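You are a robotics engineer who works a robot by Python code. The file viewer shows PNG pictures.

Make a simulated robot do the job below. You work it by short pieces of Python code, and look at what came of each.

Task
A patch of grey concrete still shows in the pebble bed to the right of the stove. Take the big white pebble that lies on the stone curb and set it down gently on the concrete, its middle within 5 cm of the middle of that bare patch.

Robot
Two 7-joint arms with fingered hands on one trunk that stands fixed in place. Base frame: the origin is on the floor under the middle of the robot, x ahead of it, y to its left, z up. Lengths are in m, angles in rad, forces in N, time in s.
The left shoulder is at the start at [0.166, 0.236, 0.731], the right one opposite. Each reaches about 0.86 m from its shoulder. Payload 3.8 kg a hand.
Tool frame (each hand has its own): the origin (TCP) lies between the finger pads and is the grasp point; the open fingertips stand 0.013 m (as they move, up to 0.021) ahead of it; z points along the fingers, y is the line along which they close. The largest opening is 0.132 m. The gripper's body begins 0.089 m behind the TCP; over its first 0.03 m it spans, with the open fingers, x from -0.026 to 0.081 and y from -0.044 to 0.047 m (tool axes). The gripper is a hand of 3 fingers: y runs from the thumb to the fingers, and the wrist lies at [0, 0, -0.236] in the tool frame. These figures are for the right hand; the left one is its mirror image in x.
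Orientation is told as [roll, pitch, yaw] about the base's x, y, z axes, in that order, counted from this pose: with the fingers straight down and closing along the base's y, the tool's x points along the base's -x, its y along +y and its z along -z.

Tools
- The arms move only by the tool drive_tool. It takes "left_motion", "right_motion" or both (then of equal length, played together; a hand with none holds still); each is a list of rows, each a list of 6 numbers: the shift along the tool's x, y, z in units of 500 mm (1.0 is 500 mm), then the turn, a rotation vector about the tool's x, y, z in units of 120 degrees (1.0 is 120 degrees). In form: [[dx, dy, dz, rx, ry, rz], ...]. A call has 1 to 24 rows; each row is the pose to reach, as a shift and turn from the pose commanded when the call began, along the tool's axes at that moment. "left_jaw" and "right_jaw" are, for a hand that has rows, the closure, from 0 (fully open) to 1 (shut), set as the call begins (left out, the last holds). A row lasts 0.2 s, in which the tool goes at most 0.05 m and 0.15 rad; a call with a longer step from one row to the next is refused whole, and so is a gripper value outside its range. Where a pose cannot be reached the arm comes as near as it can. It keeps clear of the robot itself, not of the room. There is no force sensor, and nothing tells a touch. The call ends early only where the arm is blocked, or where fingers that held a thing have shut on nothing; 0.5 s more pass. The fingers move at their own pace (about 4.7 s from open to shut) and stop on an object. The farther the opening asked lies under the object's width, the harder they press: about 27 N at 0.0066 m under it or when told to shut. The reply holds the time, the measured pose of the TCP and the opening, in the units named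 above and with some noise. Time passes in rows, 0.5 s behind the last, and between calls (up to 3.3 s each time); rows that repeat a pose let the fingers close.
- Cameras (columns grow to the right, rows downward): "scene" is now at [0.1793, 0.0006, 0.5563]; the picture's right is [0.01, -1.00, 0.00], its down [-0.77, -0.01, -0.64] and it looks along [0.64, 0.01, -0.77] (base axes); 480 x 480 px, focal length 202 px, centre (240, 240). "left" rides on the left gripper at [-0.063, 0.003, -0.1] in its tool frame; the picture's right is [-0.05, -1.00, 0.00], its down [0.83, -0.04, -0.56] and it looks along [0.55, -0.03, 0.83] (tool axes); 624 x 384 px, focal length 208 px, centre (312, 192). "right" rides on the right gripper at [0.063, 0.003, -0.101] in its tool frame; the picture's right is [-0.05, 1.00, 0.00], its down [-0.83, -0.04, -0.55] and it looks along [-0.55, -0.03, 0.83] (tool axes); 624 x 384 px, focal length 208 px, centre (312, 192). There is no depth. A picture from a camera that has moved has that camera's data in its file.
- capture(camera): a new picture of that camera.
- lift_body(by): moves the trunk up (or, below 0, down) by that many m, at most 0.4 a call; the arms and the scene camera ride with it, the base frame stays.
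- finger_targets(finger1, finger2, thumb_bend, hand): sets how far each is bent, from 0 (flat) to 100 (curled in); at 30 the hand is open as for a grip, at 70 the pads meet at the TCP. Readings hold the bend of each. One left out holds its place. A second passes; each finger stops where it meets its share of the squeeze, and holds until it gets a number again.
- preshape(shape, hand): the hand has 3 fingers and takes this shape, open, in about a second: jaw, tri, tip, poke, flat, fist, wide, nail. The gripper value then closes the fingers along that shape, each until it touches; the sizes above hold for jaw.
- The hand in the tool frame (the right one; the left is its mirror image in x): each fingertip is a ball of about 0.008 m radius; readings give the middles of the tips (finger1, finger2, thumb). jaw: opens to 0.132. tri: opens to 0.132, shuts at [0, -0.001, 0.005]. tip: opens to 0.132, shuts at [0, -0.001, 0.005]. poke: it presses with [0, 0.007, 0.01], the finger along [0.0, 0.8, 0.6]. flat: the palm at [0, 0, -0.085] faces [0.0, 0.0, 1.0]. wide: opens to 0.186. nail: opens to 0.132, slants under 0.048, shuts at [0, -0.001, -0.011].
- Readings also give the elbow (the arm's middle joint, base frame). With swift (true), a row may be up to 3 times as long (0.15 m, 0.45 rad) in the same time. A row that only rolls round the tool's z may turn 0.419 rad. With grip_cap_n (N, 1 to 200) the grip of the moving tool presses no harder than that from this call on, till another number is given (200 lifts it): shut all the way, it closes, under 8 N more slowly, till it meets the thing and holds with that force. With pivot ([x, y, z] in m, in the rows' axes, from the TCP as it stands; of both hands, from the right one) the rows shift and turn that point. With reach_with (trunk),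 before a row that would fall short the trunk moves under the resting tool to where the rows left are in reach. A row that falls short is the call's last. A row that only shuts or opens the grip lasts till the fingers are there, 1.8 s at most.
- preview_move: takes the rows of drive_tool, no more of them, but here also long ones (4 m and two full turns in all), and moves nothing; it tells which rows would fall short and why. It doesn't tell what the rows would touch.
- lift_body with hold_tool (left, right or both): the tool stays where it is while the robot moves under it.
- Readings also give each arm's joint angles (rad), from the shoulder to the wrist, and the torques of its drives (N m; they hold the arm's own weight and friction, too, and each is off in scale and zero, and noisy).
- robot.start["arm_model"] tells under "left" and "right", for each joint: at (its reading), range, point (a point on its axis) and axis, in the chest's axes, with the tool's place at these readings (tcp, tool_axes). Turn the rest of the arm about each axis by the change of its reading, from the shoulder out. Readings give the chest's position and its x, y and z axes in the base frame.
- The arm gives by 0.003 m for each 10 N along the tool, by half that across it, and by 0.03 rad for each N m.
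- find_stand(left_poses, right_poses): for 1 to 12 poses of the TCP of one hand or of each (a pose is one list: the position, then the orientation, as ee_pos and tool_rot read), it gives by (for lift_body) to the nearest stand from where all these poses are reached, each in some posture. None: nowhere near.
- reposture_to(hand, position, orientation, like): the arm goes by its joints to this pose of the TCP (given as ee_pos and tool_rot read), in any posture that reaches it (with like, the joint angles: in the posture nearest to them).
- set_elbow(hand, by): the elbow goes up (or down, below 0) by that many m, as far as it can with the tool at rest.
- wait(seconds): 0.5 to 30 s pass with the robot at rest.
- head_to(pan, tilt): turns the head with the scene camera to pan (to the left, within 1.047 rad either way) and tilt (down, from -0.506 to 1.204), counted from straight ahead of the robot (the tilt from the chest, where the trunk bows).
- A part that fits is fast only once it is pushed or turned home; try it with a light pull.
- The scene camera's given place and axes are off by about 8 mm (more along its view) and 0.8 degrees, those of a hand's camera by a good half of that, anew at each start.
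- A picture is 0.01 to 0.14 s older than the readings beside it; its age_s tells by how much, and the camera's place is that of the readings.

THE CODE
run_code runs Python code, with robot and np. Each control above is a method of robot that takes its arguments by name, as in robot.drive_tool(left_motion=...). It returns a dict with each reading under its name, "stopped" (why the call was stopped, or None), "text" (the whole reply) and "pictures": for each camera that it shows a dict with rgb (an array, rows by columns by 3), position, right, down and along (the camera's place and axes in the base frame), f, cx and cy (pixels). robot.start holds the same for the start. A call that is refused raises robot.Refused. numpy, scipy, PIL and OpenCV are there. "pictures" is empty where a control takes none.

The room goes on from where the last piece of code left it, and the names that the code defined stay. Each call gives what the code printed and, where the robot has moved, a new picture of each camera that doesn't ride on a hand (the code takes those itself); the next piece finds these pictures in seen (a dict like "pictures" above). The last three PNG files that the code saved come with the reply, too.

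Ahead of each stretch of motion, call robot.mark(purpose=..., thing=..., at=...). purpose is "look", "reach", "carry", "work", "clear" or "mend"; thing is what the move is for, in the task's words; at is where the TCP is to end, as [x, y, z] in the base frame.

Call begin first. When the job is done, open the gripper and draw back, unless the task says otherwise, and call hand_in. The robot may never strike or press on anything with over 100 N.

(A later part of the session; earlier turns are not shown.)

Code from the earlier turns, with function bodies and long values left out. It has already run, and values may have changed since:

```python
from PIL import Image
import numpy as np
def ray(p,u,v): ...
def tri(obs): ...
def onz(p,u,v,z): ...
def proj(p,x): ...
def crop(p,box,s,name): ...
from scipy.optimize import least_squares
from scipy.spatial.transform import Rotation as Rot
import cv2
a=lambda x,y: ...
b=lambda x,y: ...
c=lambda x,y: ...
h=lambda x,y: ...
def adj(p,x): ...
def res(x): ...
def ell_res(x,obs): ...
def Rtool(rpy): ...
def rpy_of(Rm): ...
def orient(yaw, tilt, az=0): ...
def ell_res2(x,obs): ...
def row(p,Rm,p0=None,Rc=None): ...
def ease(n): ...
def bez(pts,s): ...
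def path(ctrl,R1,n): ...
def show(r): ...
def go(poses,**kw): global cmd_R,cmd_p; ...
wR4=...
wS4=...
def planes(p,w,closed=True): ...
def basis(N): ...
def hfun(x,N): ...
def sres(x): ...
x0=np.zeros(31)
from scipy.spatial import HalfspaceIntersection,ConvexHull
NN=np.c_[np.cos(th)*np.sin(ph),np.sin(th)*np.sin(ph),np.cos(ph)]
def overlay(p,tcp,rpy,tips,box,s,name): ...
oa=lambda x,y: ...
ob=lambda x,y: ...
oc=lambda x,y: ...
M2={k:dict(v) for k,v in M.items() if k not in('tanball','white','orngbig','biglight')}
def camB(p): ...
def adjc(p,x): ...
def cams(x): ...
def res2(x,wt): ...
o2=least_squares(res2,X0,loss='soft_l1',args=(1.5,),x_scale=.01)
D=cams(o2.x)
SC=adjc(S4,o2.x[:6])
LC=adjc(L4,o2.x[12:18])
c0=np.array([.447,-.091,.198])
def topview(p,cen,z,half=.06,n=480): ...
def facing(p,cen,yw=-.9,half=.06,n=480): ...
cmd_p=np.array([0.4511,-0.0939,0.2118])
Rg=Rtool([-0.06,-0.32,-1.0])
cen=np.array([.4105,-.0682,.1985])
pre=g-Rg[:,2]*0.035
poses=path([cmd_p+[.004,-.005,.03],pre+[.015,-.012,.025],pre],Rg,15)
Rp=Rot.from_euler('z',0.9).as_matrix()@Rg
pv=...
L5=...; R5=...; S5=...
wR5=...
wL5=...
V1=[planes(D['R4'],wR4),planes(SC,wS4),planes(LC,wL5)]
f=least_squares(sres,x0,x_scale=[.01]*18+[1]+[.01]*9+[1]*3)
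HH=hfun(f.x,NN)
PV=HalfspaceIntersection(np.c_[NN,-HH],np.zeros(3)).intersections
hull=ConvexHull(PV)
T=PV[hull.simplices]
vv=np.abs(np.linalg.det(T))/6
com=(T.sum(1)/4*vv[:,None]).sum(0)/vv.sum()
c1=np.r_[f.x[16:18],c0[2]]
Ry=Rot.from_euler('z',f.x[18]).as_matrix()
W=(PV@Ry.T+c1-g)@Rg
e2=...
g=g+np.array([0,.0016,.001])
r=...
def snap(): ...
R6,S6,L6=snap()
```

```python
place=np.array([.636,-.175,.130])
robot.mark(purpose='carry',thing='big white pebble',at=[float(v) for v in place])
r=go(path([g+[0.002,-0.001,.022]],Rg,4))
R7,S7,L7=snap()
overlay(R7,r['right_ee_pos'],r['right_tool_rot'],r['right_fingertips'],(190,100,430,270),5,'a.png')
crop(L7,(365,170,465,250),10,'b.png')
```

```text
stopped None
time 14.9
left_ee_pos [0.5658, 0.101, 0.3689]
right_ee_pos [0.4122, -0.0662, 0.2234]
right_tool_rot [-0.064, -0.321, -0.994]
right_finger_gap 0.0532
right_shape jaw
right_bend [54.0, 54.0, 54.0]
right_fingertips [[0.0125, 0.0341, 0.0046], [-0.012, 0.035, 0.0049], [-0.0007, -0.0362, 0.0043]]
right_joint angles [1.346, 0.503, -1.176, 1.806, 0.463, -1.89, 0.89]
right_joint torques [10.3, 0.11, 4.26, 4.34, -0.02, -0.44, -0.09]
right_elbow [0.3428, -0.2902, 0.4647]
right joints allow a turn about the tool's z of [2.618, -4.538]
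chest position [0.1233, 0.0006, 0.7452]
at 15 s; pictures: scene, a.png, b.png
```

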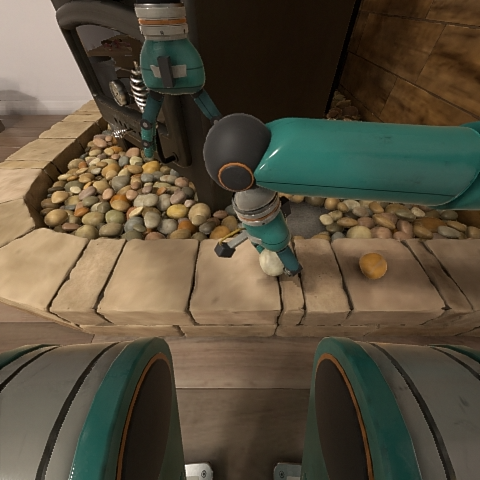

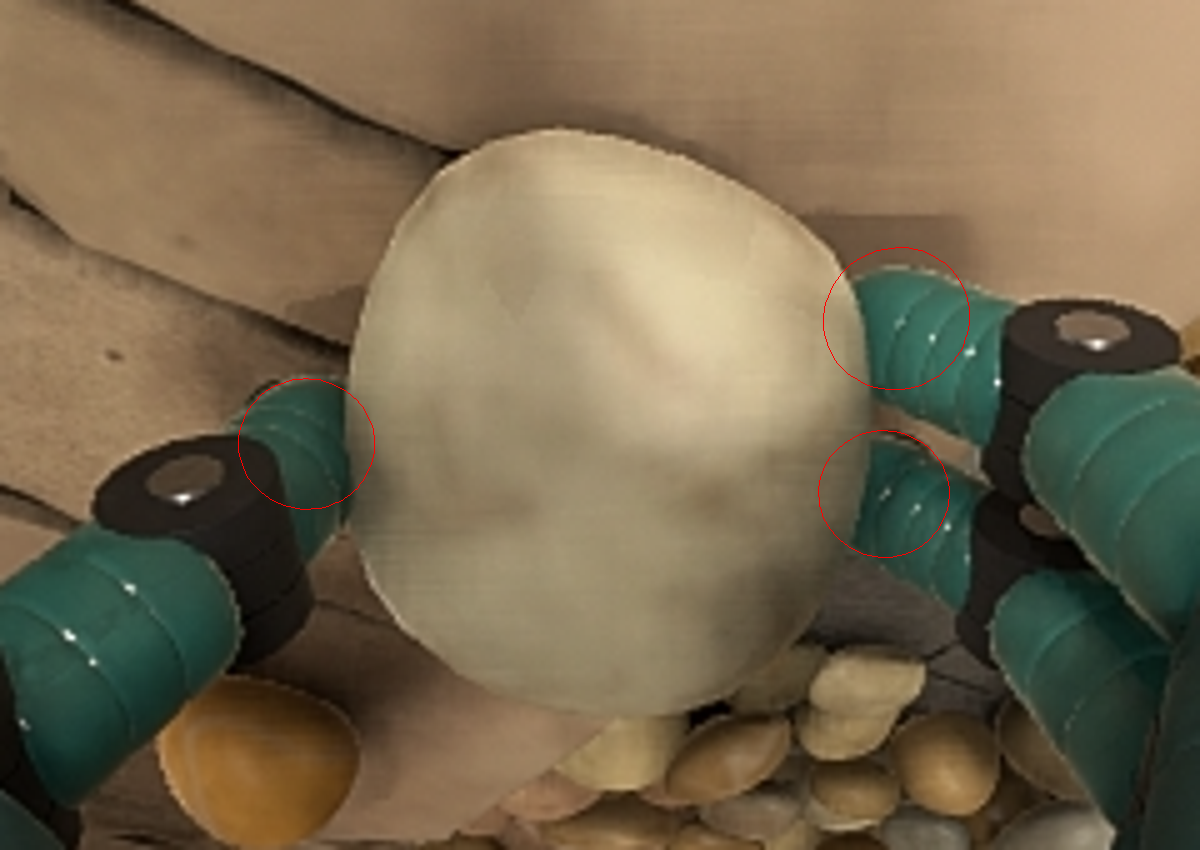

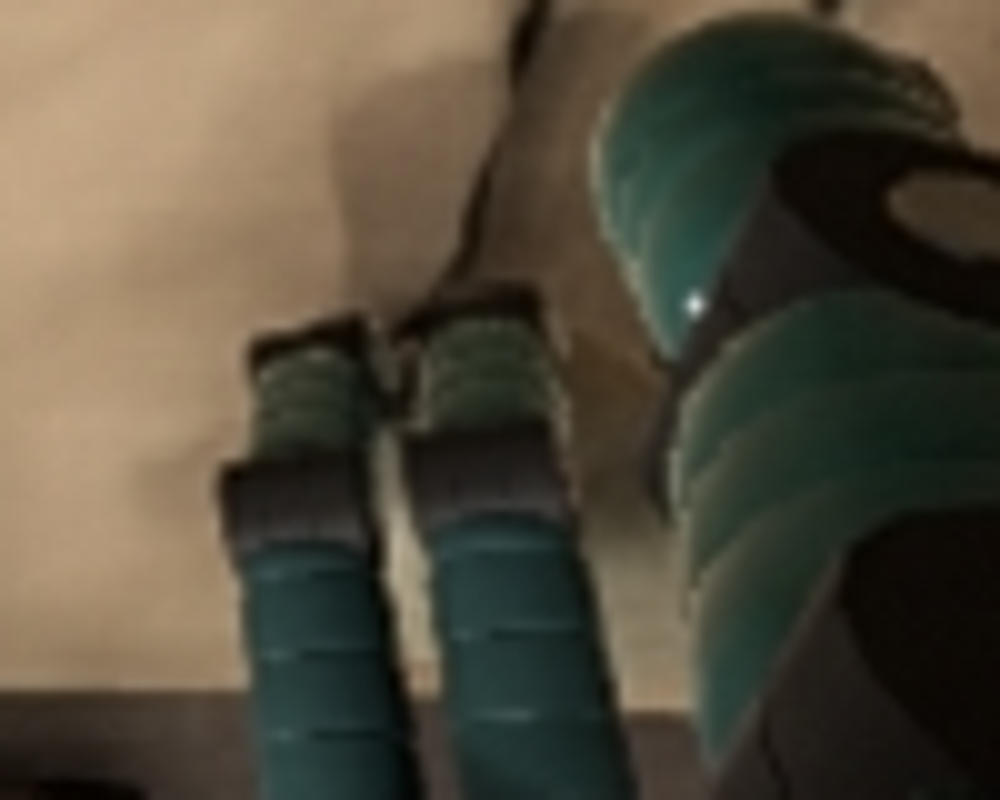

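```python
Rp=Rot.from_euler('z',0.85).as_matrix()@Rg
above=place+[0,0,.028]
poses=path([cmd_p+[.03,-.015,.045],above+[-.005,0,.13],above],Rp,16)
print(np.array([p for p,_ in poses]).round(3))
pv=robot.preview_move(right_motion=[row(*q) for q in poses]+[row(place-[0,0,.008],Rp)])['text'];print(pv)
if pv.startswith('every'):
    robot.mark(purpose='carry',thing='big white pebble',at=[float(v) for v in place])
    r=go(poses)
    R8,S8,L8=snap();r8=r
    crop(R8,(0,0,624,384),2,'a.png');crop(S8,(240,150,360,270),8,'b.png');crop(L8,(390,0,624,230),4,'c.png')
```

```text
[[ 0.413 -0.067  0.226]
 [ 0.416 -0.069  0.229]
 [ 0.423 -0.072  0.235]
 [ 0.434 -0.078  0.242]
 [ 0.452 -0.086  0.249]
 [ 0.475 -0.098  0.255]
 [ 0.503 -0.112  0.258]
 [ 0.533 -0.126  0.257]
 [ 0.563 -0.141  0.251]
 [ 0.589 -0.153  0.239]
 [ 0.609 -0.163  0.224]
 [ 0.623 -0.17   0.206]
 [ 0.631 -0.173  0.188]
 [ 0.635 -0.175  0.172]
 [ 0.636 -0.175  0.162]
 [ 0.636 -0.175  0.158]]
every row is in reach
right fingertips at the last pose, as now bent (base frame): [[0.632, -0.14, 0.111], [0.655, -0.142, 0.119], [0.631, -0.21, 0.12]]
stopped None
time 18.5
left_ee_pos [0.5659, 0.101, 0.3689]
right_ee_pos [0.6356, -0.175, 0.1571]
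right_tool_rot [-0.061, -0.316, -0.152]
right_finger_gap 0.0531
right_shape jaw
right_bend [54.0, 54.0, 54.0]
right_fingertips [[0.0125, 0.0341, 0.0046], [-0.012, 0.035, 0.0049], [-0.0007, -0.0362, 0.0043]]
right_joint angles [1.531, 0.744, -1.227, 1.251, 0.641, -1.051, -0.29]
right_joint torques [13.88, 5.15, 5.63, 2.41, -0.36, 0.11, -0.02]
right_elbow [0.3899, -0.3461, 0.5246]
right joints allow a turn about the tool's z of [4.887, -3.316]
chest position [0.1235, 0.0006, 0.7445]
at 19 s; pictures: scene, a.png, b.png, c.png
```

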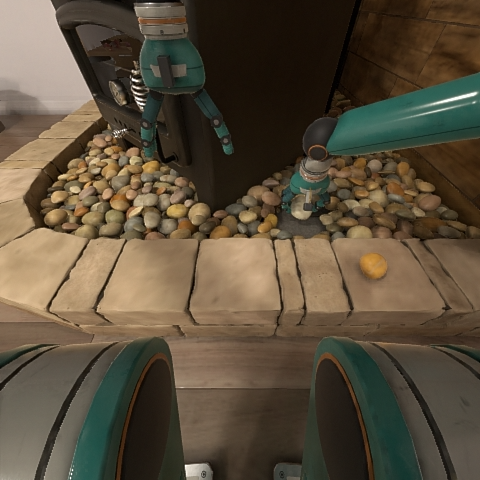

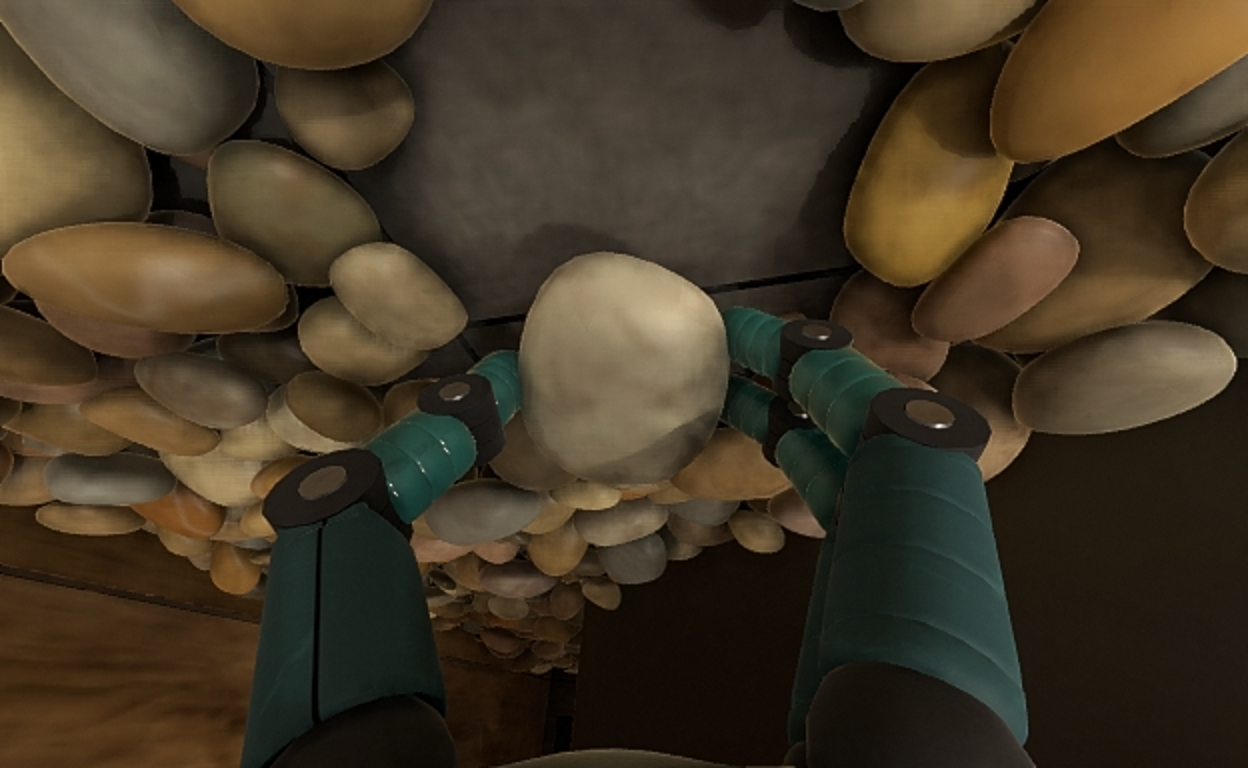

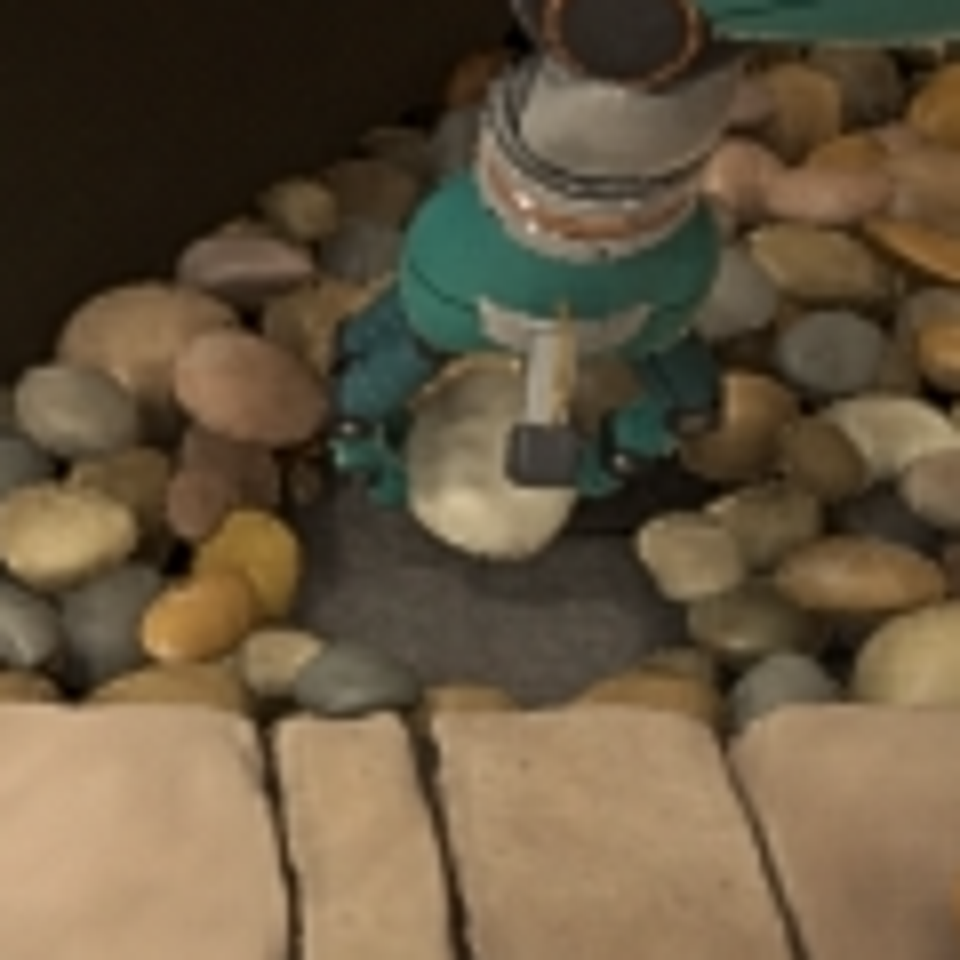

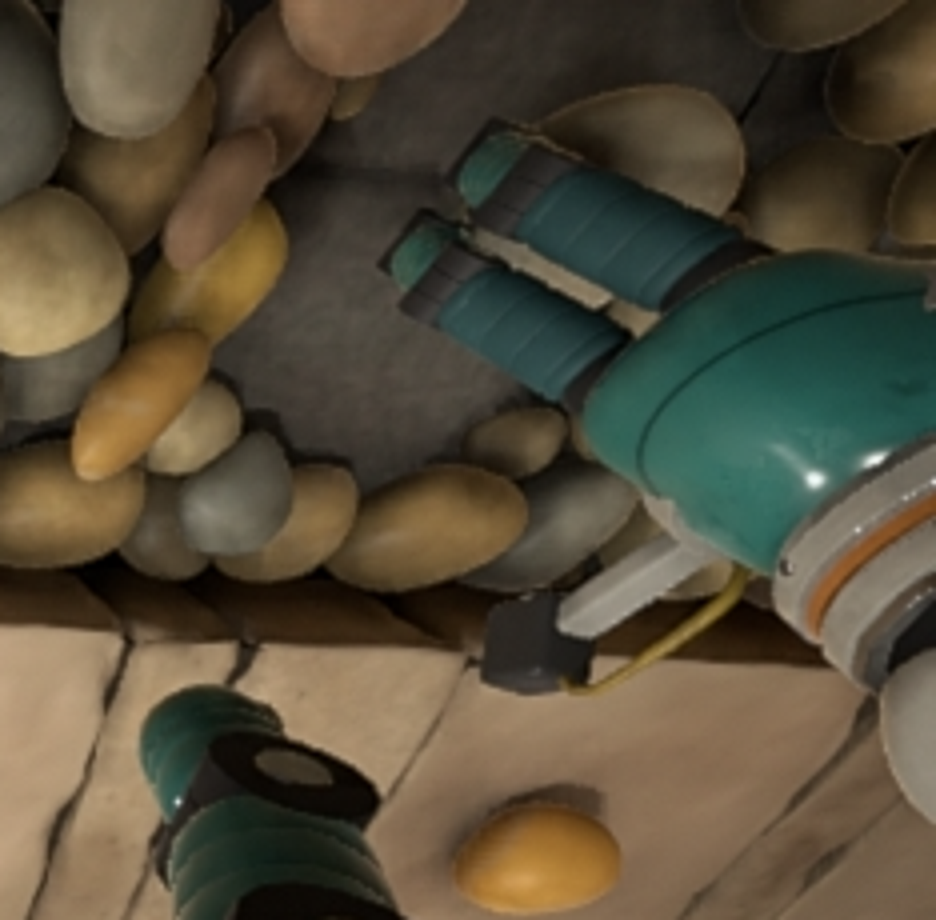

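```python
for z in [.095,.1,.105,.11]:
    print(z,'R8',onz(R8,*h(470,324),z)[:2],onz(R8,*h(715,289),z)[:2],onz(R8,*h(840,271),z)[:2],'R',onz(D['R'],*b(270,800),z)[:2],onz(D['R'],*b(585,789),z)[:2],'R1',onz(D['R1'],*oa(795,714),z)[:2],'R2',onz(D['R2'],*ob(1150,768),z)[:2],'L',onz(D['L'],*c(690,197),z)[:2])
    print('   seam2 R8',onz(R8,*h(467,347),z)[:2],'L',onz(D['L'],*c(700,190),z)[:2],onz(D['L'],*c(775,62),z)[:2])
print('small',tri([(R8,*h(344,110)),(D['L'],*c(513,442)),(D['R'],*b(274,620))]),'light',tri([(R8,*h(398,296)),(D['L'],*c(675,289)),(D['R'],*b(226,757))]))
ims=[np.clip(topview(p,[.636,-.175],.103,half=.12).astype(float)*1.6,0,255).astype(np.uint8) for p in [D['R'],D['L'],R8,D['R1'],D['S'],L8]]
Image.fromarray(np.vstack([np.hstack(ims[:3]),np.hstack(ims[3:])])).save('a.png')
```

```text
0.095 R8 [ 0.6564 -0.2559] [ 0.6568 -0.144 ] [ 0.6569 -0.0964] R [ 0.6545 -0.2348] [ 0.6557 -0.0986] R1 [ 0.6599 -0.2549] R2 [ 0.6616 -0.2578] L [ 0.6484 -0.2657]
   seam2 R8 [ 0.6704 -0.2655] L [ 0.6506 -0.2679] [ 0.6869 -0.2672]
0.1 R8 [ 0.6523 -0.2521] [ 0.6527 -0.1442] [ 0.6528 -0.0984] R [ 0.6518 -0.2352] [ 0.653  -0.1004] R1 [ 0.6548 -0.2505] R2 [ 0.6547 -0.2517] L [ 0.6481 -0.2607]
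   seam2 R8 [ 0.6658 -0.2613] L [ 0.6503 -0.2629] [ 0.686  -0.2622]
0.105 R8 [ 0.6481 -0.2482] [ 0.6485 -0.1444] [ 0.6486 -0.1003] R [ 0.6491 -0.2357] [ 0.6503 -0.1023] R1 [ 0.6496 -0.2462] R2 [ 0.6477 -0.2456] L [ 0.6477 -0.2558]
   seam2 R8 [ 0.6612 -0.2571] L [ 0.6499 -0.2579] [ 0.6852 -0.2572]
0.11 R8 [ 0.644  -0.2444] [ 0.6444 -0.1446] [ 0.6445 -0.1022] R [ 0.6464 -0.2361] [ 0.6476 -0.1042] R1 [ 0.6445 -0.2418] R2 [ 0.6408 -0.2394] L [ 0.6474 -0.2508]
   seam2 R8 [ 0.6566 -0.2529] L [ 0.6496 -0.2529] [ 0.6844 -0.2522]
small (array([ 0.565 , -0.2352,  0.1139]), [0.0, 0.0009, 0.001]) light (array([ 0.6195, -0.2554,  0.1202]), [0.0011, 0.0004, 0.0008])
at 19 s; pictures: a.png
```

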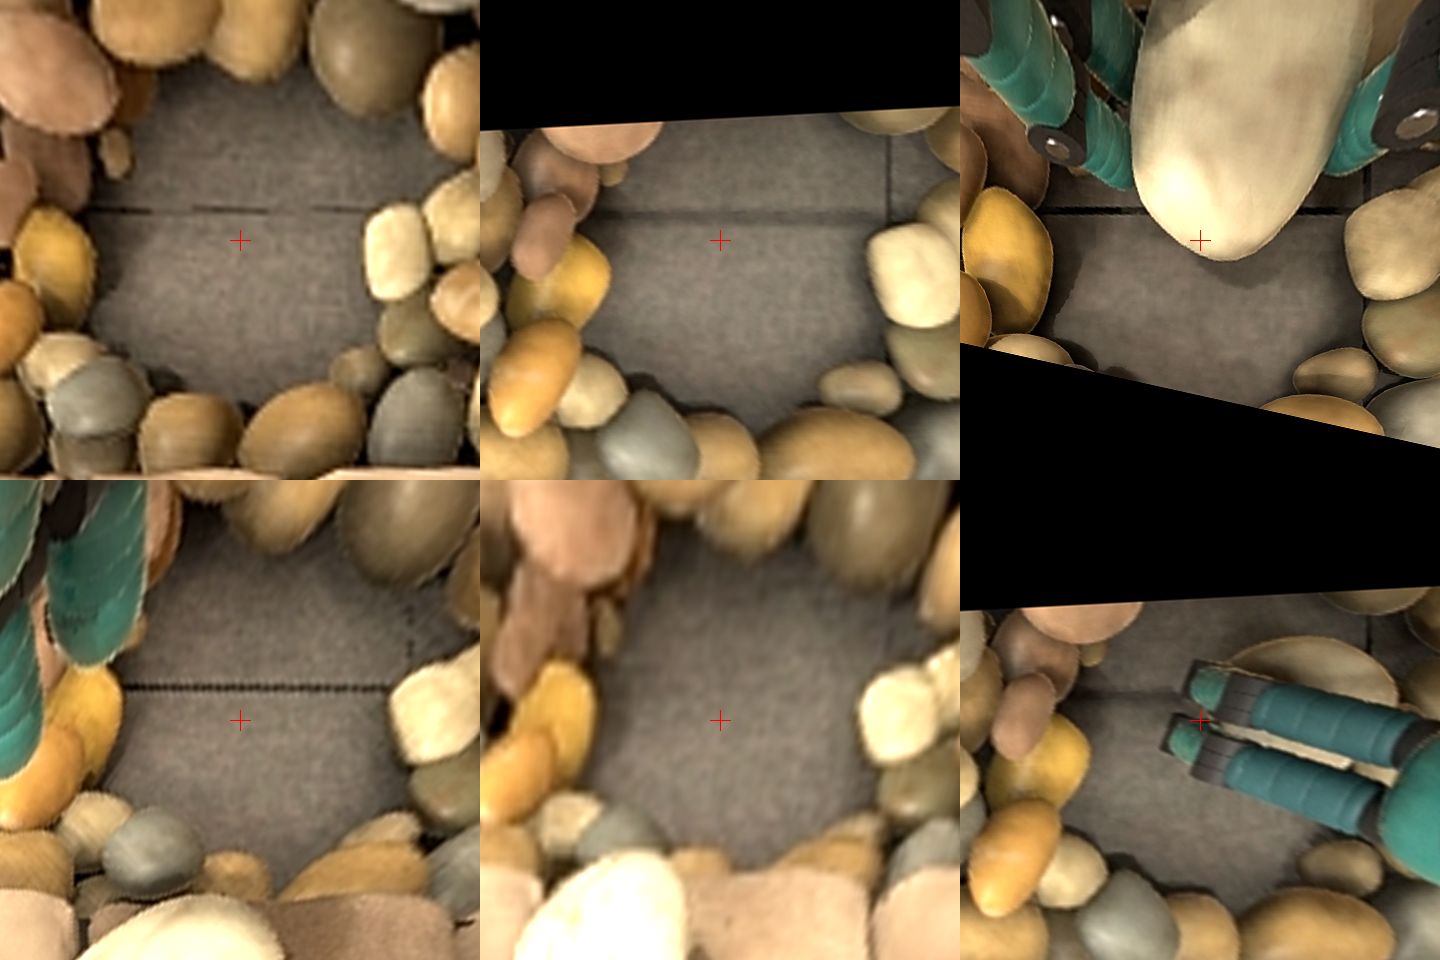

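```python
place=np.array([.635,-.175,.1305])
robot.mark(purpose='carry',thing='big white pebble',at=[float(v) for v in place])
r=go([(cmd_p+(place-cmd_p)*s,Rp) for s in [.15,.38,.6,.76,.87,.95,1]])
R9,S9,L9=snap()
def flow(p,q,box):
    A=cv2.cvtColor(p['rgb'],cv2.COLOR_RGB2GRAY).astype(np.float32)[box[1]:box[3],box[0]:box[2]];B=cv2.cvtColor(q['rgb'],cv2.COLOR_RGB2GRAY).astype(np.float32)[box[1]:box[3],box[0]:box[2]]
    return cv2.findTransformECC(A,B,np.eye(2,3,dtype=np.float32),cv2.MOTION_TRANSLATION)[1][:,2]
def pair(ps,box,s,name):
    im=Image.fromarray(np.hstack([p['rgb'][box[1]:box[3],box[0]:box[2]] for p in ps]));im.resize((im.width*s,im.height*s),Image.BICUBIC).save(name)
pair([R8,R9],(230,90,390,260),5,'a.png');crop(L9,(390,0,624,230),4,'c.png');crop(S9,(260,180,340,250),12,'b.png')
print(flow(R8,R9,(265,120,360,160)))
```

```text
stopped None
time 20.1
left_ee_pos [0.5659, 0.1009, 0.3688]
right_ee_pos [0.6365, -0.174, 0.1305]
right_tool_rot [-0.063, -0.319, -0.153]
right_finger_gap 0.0531
right_shape jaw
right_bend [54.0, 54.0, 54.0]
right_fingertips [[0.0125, 0.0341, 0.0046], [-0.012, 0.035, 0.0049], [-0.0007, -0.0362, 0.0043]]
right_joint angles [1.524, 0.684, -1.257, 1.129, 0.637, -0.972, -0.3]
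right_joint torques [14.52, 5.04, 5.2, 2.18, -0.31, 0.07, -0.05]
right_elbow [0.3902, -0.3293, 0.5191]
right joints allow a turn about the tool's z of [4.887, -3.316]
chest position [0.1233, 0.0006, 0.7454]
[0.56260204 1.1608832 ]
at 20 s; pictures: scene, a.png, c.png, b.png
```

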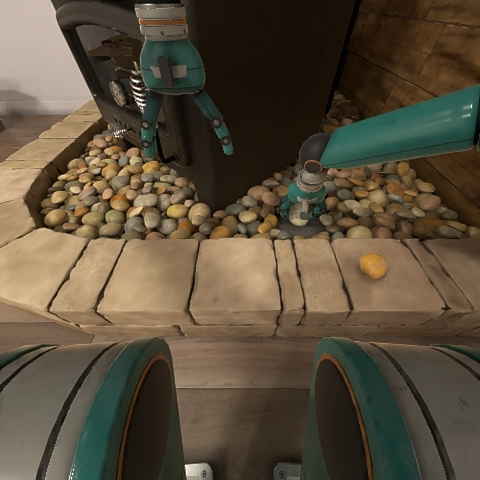

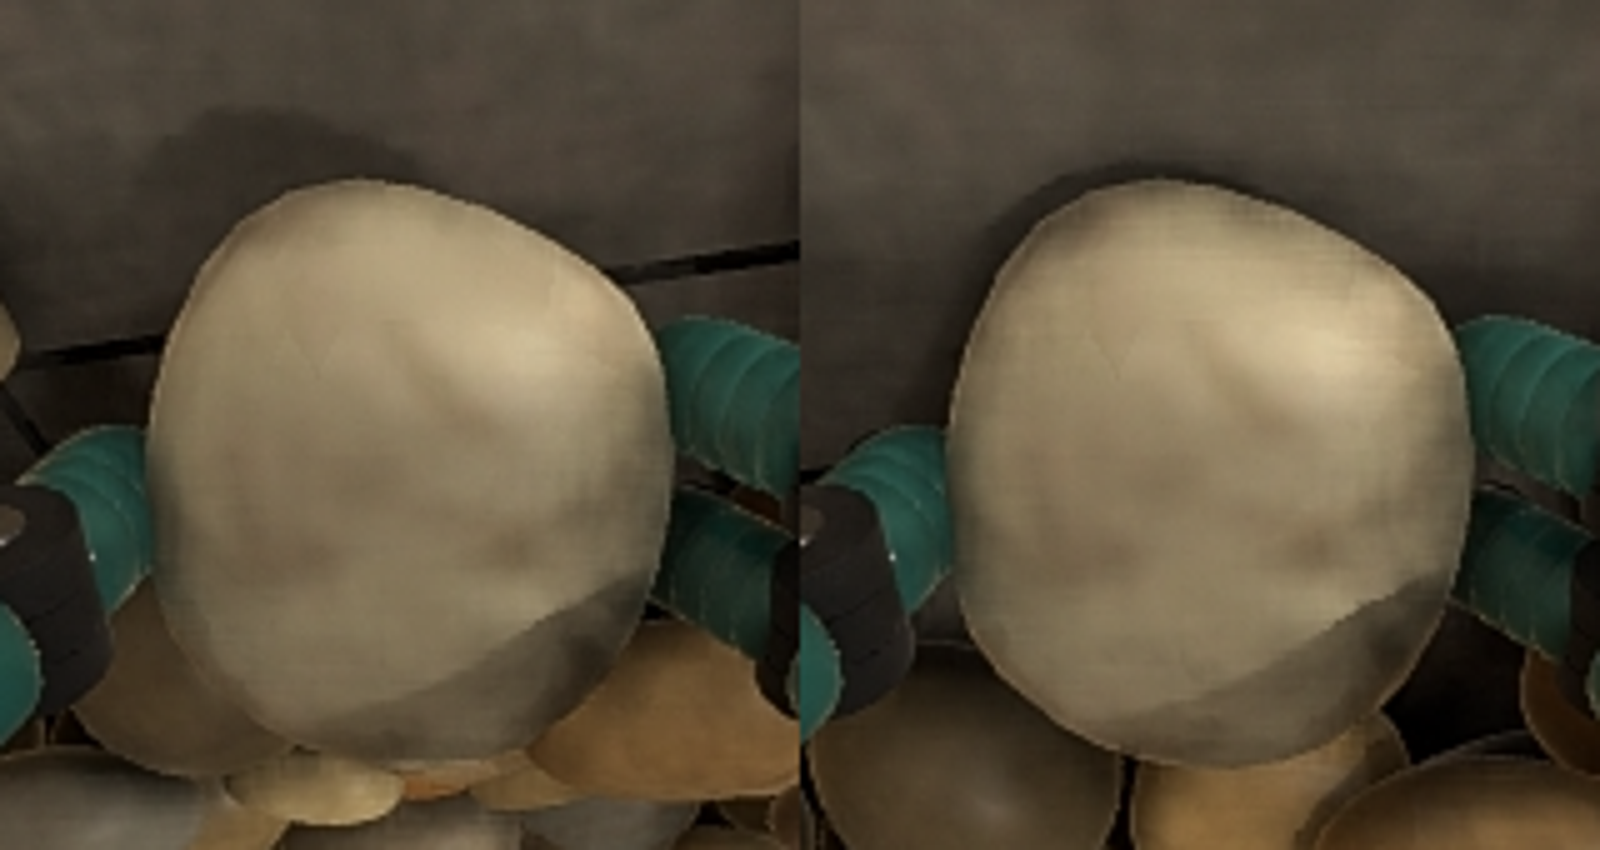

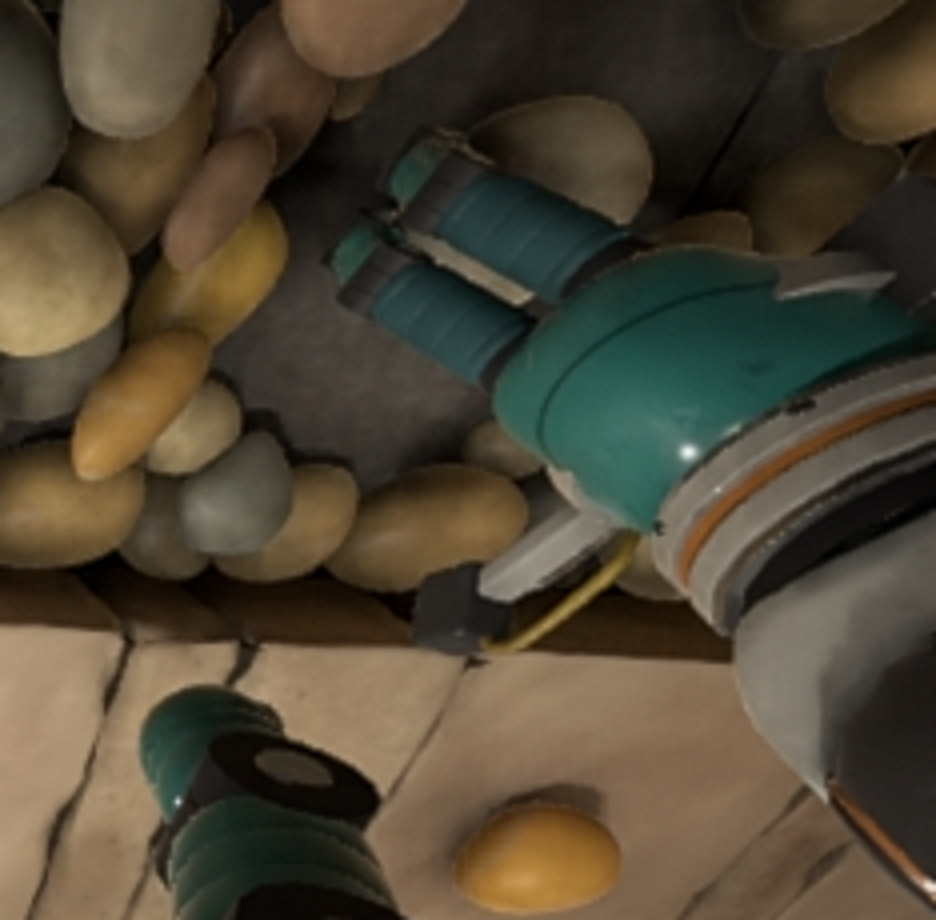

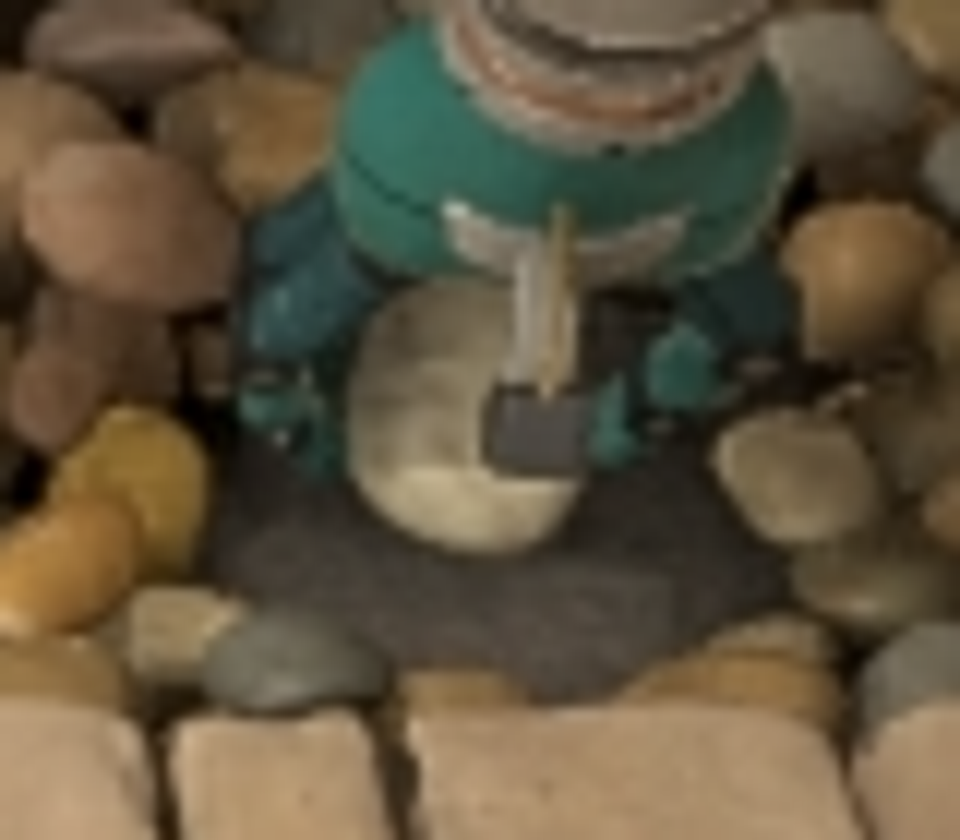

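```python
place=place-[0,0,.0015]
robot.mark(purpose='carry',thing='big white pebble',at=[float(v) for v in place])
r=go([(place,Rp)])
R10,S10,L10=snap()
pair([R9,R10],(230,90,390,260),5,'a.png');print(flow(R9,R10,(265,120,360,160)),flow(R9,R10,(280,170,350,235)),flow(R9,R10,(420,100,520,160)))
```

```text
stopped None
time 20.6
left_ee_pos [0.5659, 0.101, 0.3689]
right_ee_pos [0.6369, -0.1727, 0.1293]
right_tool_rot [-0.059, -0.317, -0.154]
right_finger_gap 0.0531
right_shape jaw
right_bend [54.0, 54.0, 54.0]
right_fingertips [[0.0125, 0.0341, 0.0046], [-0.012, 0.035, 0.0049], [-0.0007, -0.0362, 0.0043]]
right_joint angles [1.524, 0.679, -1.257, 1.121, 0.635, -0.967, -0.302]
right_joint torques [13.84, 5.16, 5.12, 2.16, -0.31, 0.11, -0.04]
right_elbow [0.391, -0.3285, 0.5169]
right joints allow a turn about the tool's z of [4.887, -3.316]
chest position [0.1233, 0.0006, 0.7454]
[0.13944697 0.13465779] [-0.12088919  0.10465555] [0.68665326 2.188787  ]
at 21 s; pictures: scene, a.png
```

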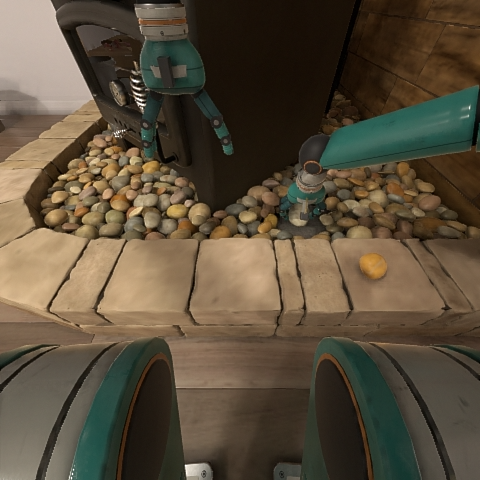

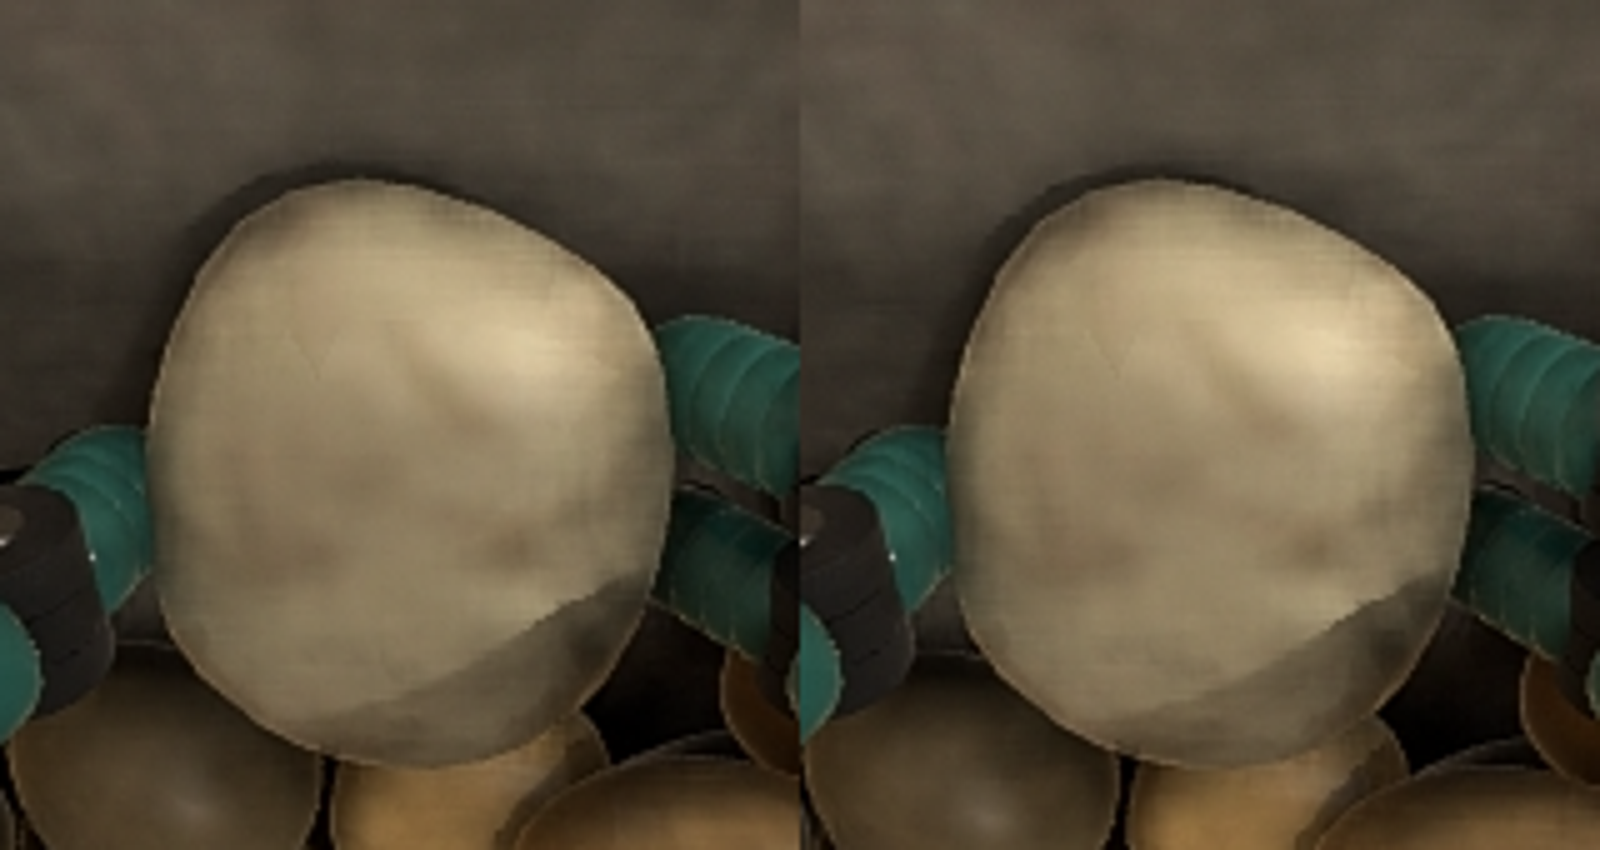

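```python
place=place-[0,0,.002]
robot.mark(purpose='carry',thing='big white pebble',at=[float(v) for v in place])
r=go([(place,Rp)])
R11,S11,L11=snap()
pair([R10,R11],(230,90,390,260),5,'a.png');print(flow(R10,R11,(265,120,360,160)),flow(R10,R11,(280,170,350,235)),flow(R10,R11,(420,100,520,160)))
print(flow(L9,L10,(510,18,558,50)),flow(L10,L11,(510,18,558,50)))
```

```text
stopped None
time 21.1
left_ee_pos [0.5658, 0.101, 0.3691]
right_ee_pos [0.6352, -0.174, 0.1285]
right_tool_rot [-0.061, -0.32, -0.155]
right_finger_gap 0.053
right_shape jaw
right_bend [54.0, 54.0, 54.0]
right_fingertips [[0.0125, 0.0341, 0.0046], [-0.012, 0.035, 0.0049], [-0.0007, -0.0362, 0.0043]]
right_joint angles [1.524, 0.677, -1.257, 1.114, 0.635, -0.965, -0.302]
right_joint torques [13.15, 4.44, 4.78, 2.64, -0.03, 0.19, -0.04]
right_elbow [0.3937, -0.3268, 0.5182]
right joints allow a turn about the tool's z of [4.712, -3.316]
chest position [0.1231, 0.0006, 0.7454]
[-0.3077563   0.36548728] [0.10206389 0.28215036] [2.3584313  0.55844545]
[-1.1704823   0.08225873] [0.23140654 0.03348278]
at 21 s; pictures: scene, a.png
```

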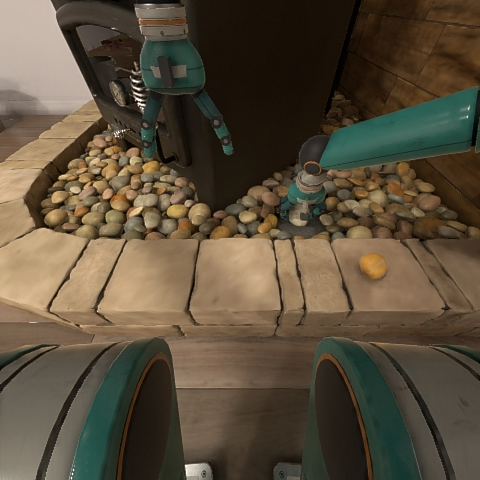

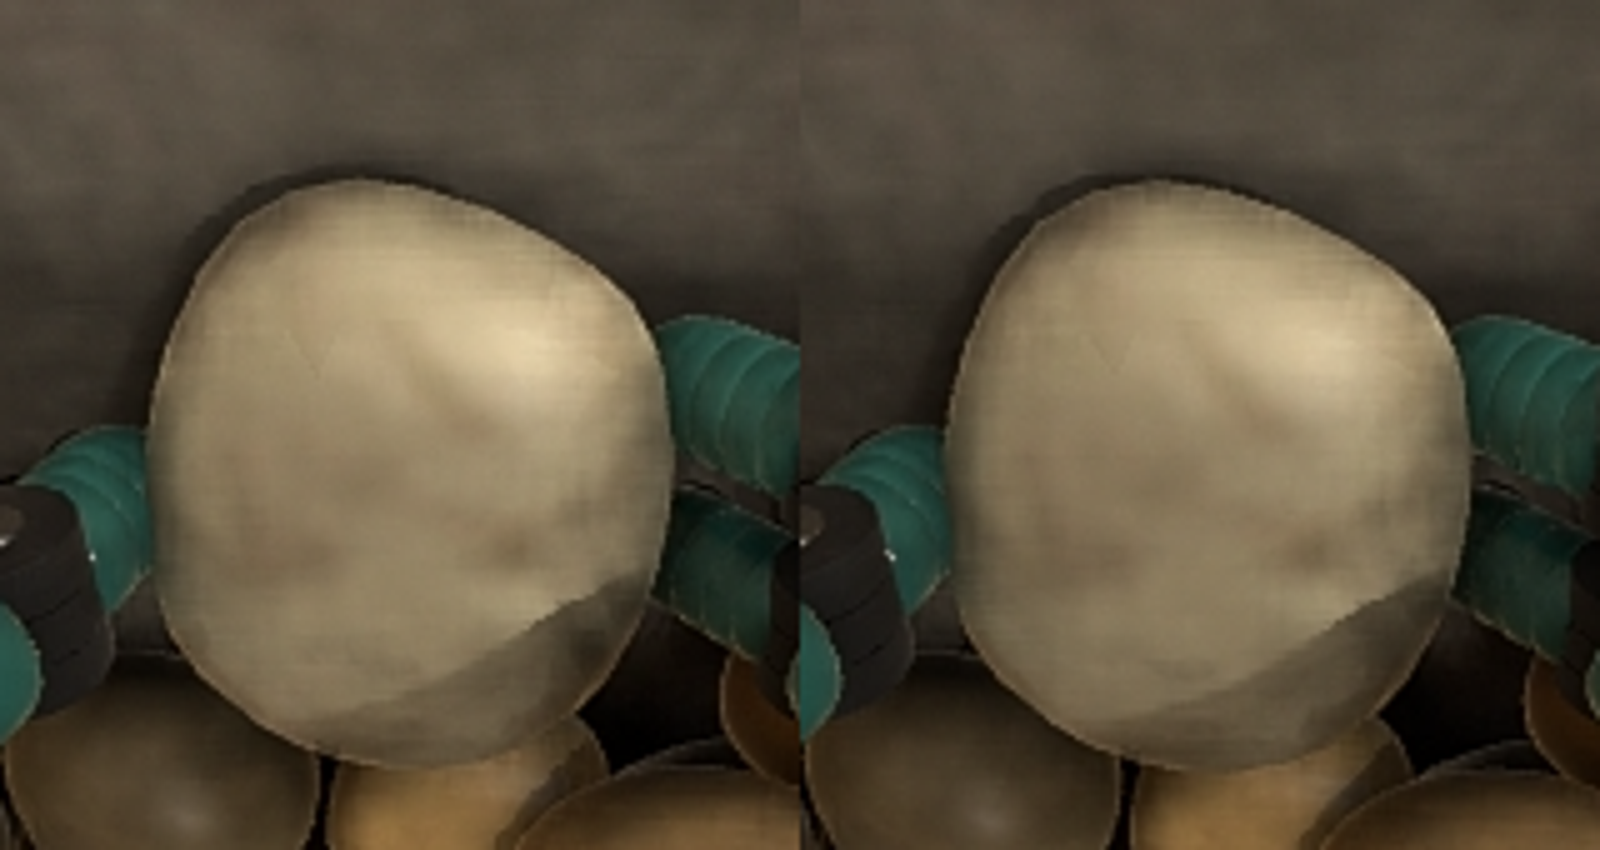

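```python
back=np.array([.555,-.215,.32])
robot.mark(purpose='clear',thing='big white pebble',at=[float(v) for v in back])
r=go([(place,Rp)],right_jaw=0.39)
R12,S12,L12=snap();crop(R12,(0,0,624,384),2,'a.png')
```

```text
stopped None
time 22.3
left_ee_pos [0.5658, 0.101, 0.369]
right_ee_pos [0.6369, -0.1736, 0.1271]
right_tool_rot [-0.061, -0.32, -0.155]
right_finger_gap 0.0793
right_shape jaw
right_bend [46.0, 46.0, 46.0]
right_fingertips [[0.0124, 0.0479, 0.0051], [-0.0121, 0.0479, 0.0055], [0.0001, -0.049, 0.0046]]
right_joint angles [1.522, 0.674, -1.257, 1.108, 0.635, -0.962, -0.304]
right_joint torques [12.86, 5.12, 4.59, 1.98, -0.07, 0.04, -0.06]
right_elbow [0.3893, -0.3272, 0.5155]
right joints allow a turn about the tool's z of [4.712, -3.316]
chest position [0.1231, 0.0006, 0.7454]
at 22 s; pictures: scene, a.png
```

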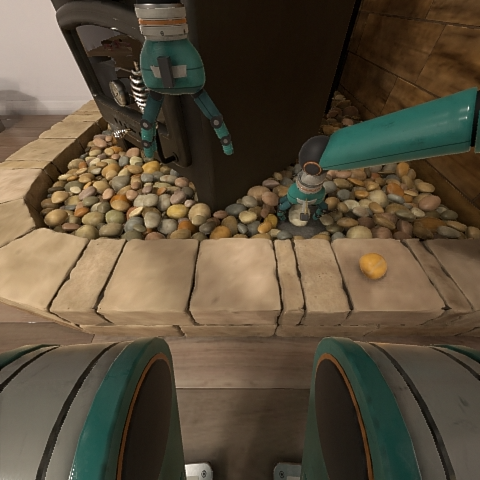

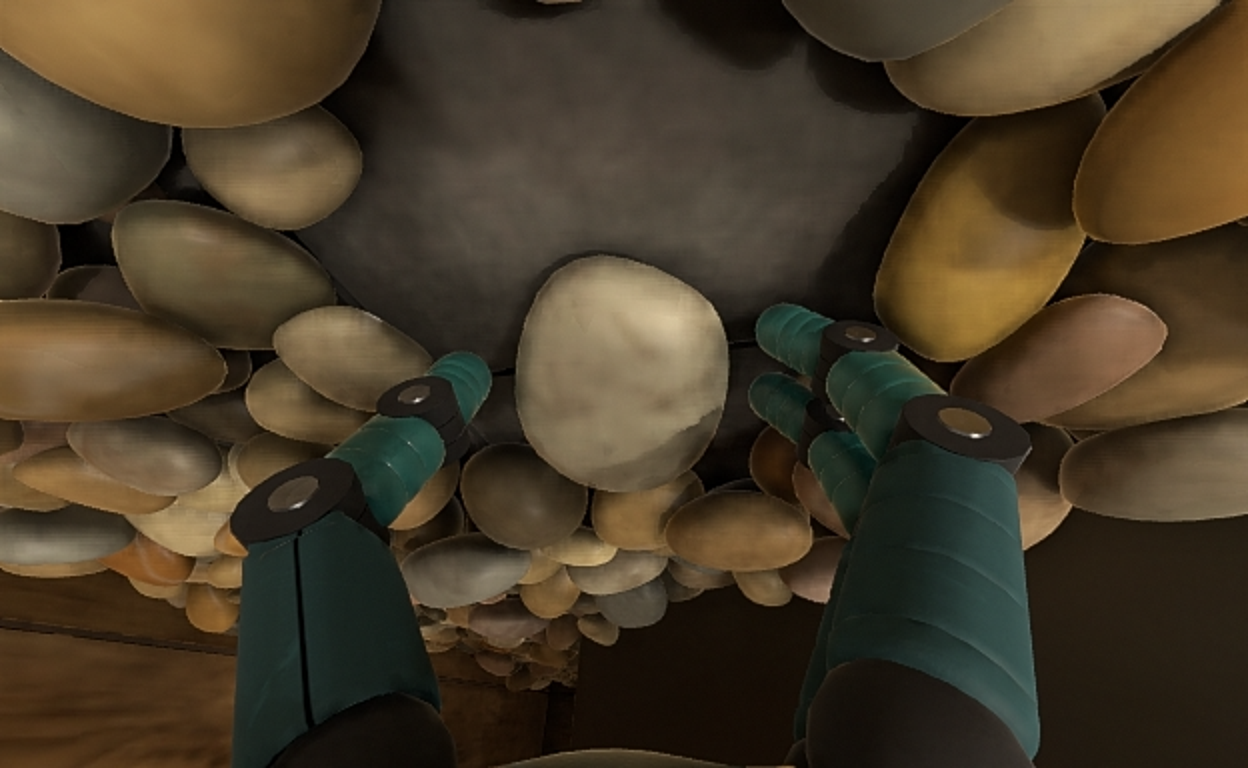

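```python
back=np.array([.54,-.23,.35])
robot.mark(purpose='clear',thing='big white pebble',at=[float(v) for v in back])
poses=path([place+[-.015,.005,.12],back],Rp,12)
r=go(poses[:5])
if r['stopped'] is None:r=go(poses[5:],right_jaw=0.0)
R13,S13,L13=snap();crop(R13,(0,0,624,384),2,'a.png')
ims=[np.clip(topview(p,[.636,-.175],.115,half=.16).astype(float)*1.3,0,255).astype(np.uint8) for p in [D['R'],D['L'],D['S'],R13,L13,S13]]
Image.fromarray(np.vstack([np.hstack(ims[:3]),np.hstack(ims[3:])])).save('b.png')
```

```text
stopped None
time 23.8
left_ee_pos [0.5658, 0.101, 0.3689]
right_ee_pos [0.6152, -0.1792, 0.2137]
right_tool_rot [-0.061, -0.32, -0.155]
right_finger_gap 0.0797
right_shape jaw
right_bend [46.0, 46.0, 46.0]
right_fingertips [[0.0124, 0.0479, 0.0051], [-0.0121, 0.0479, 0.0055], [0.0001, -0.049, 0.0046]]
right_joint angles [1.552, 0.888, -1.227, 1.545, 0.663, -1.192, -0.197]
right_joint torques [12.45, 6.02, 6.15, 2.67, -0.03, -0.05, -0.1]
right_elbow [0.3909, -0.3874, 0.558]
right joints allow a turn about the tool's z of [4.712, -3.491]
chest position [0.1233, 0.0006, 0.7451]
stopped None
time 25.5
left_ee_pos [0.5658, 0.101, 0.369]
right_ee_pos [0.5389, -0.2302, 0.3497]
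right_tool_rot [-0.061, -0.32, -0.155]
right_finger_gap 0.1322
right_shape jaw
right_bend [30.0, 30.0, 29.0]
right_fingertips [[0.0125, 0.0736, 0.0053], [-0.0123, 0.0738, 0.0048], [0.0, -0.0763, 0.0044]]
right_joint angles [1.548, 1.286, -1.117, 2.168, 0.806, -1.421, -0.065]
right_joint torques [9.2, 6.89, 6.14, 1.85, -0.01, -0.02, -0.14]
right_elbow [0.3616, -0.4766, 0.64]
right joints allow a turn about the tool's z of [4.538, -3.142]
chest position [0.1232, 0.0006, 0.745]
at 26 s; pictures: scene, a.png, b.png
```

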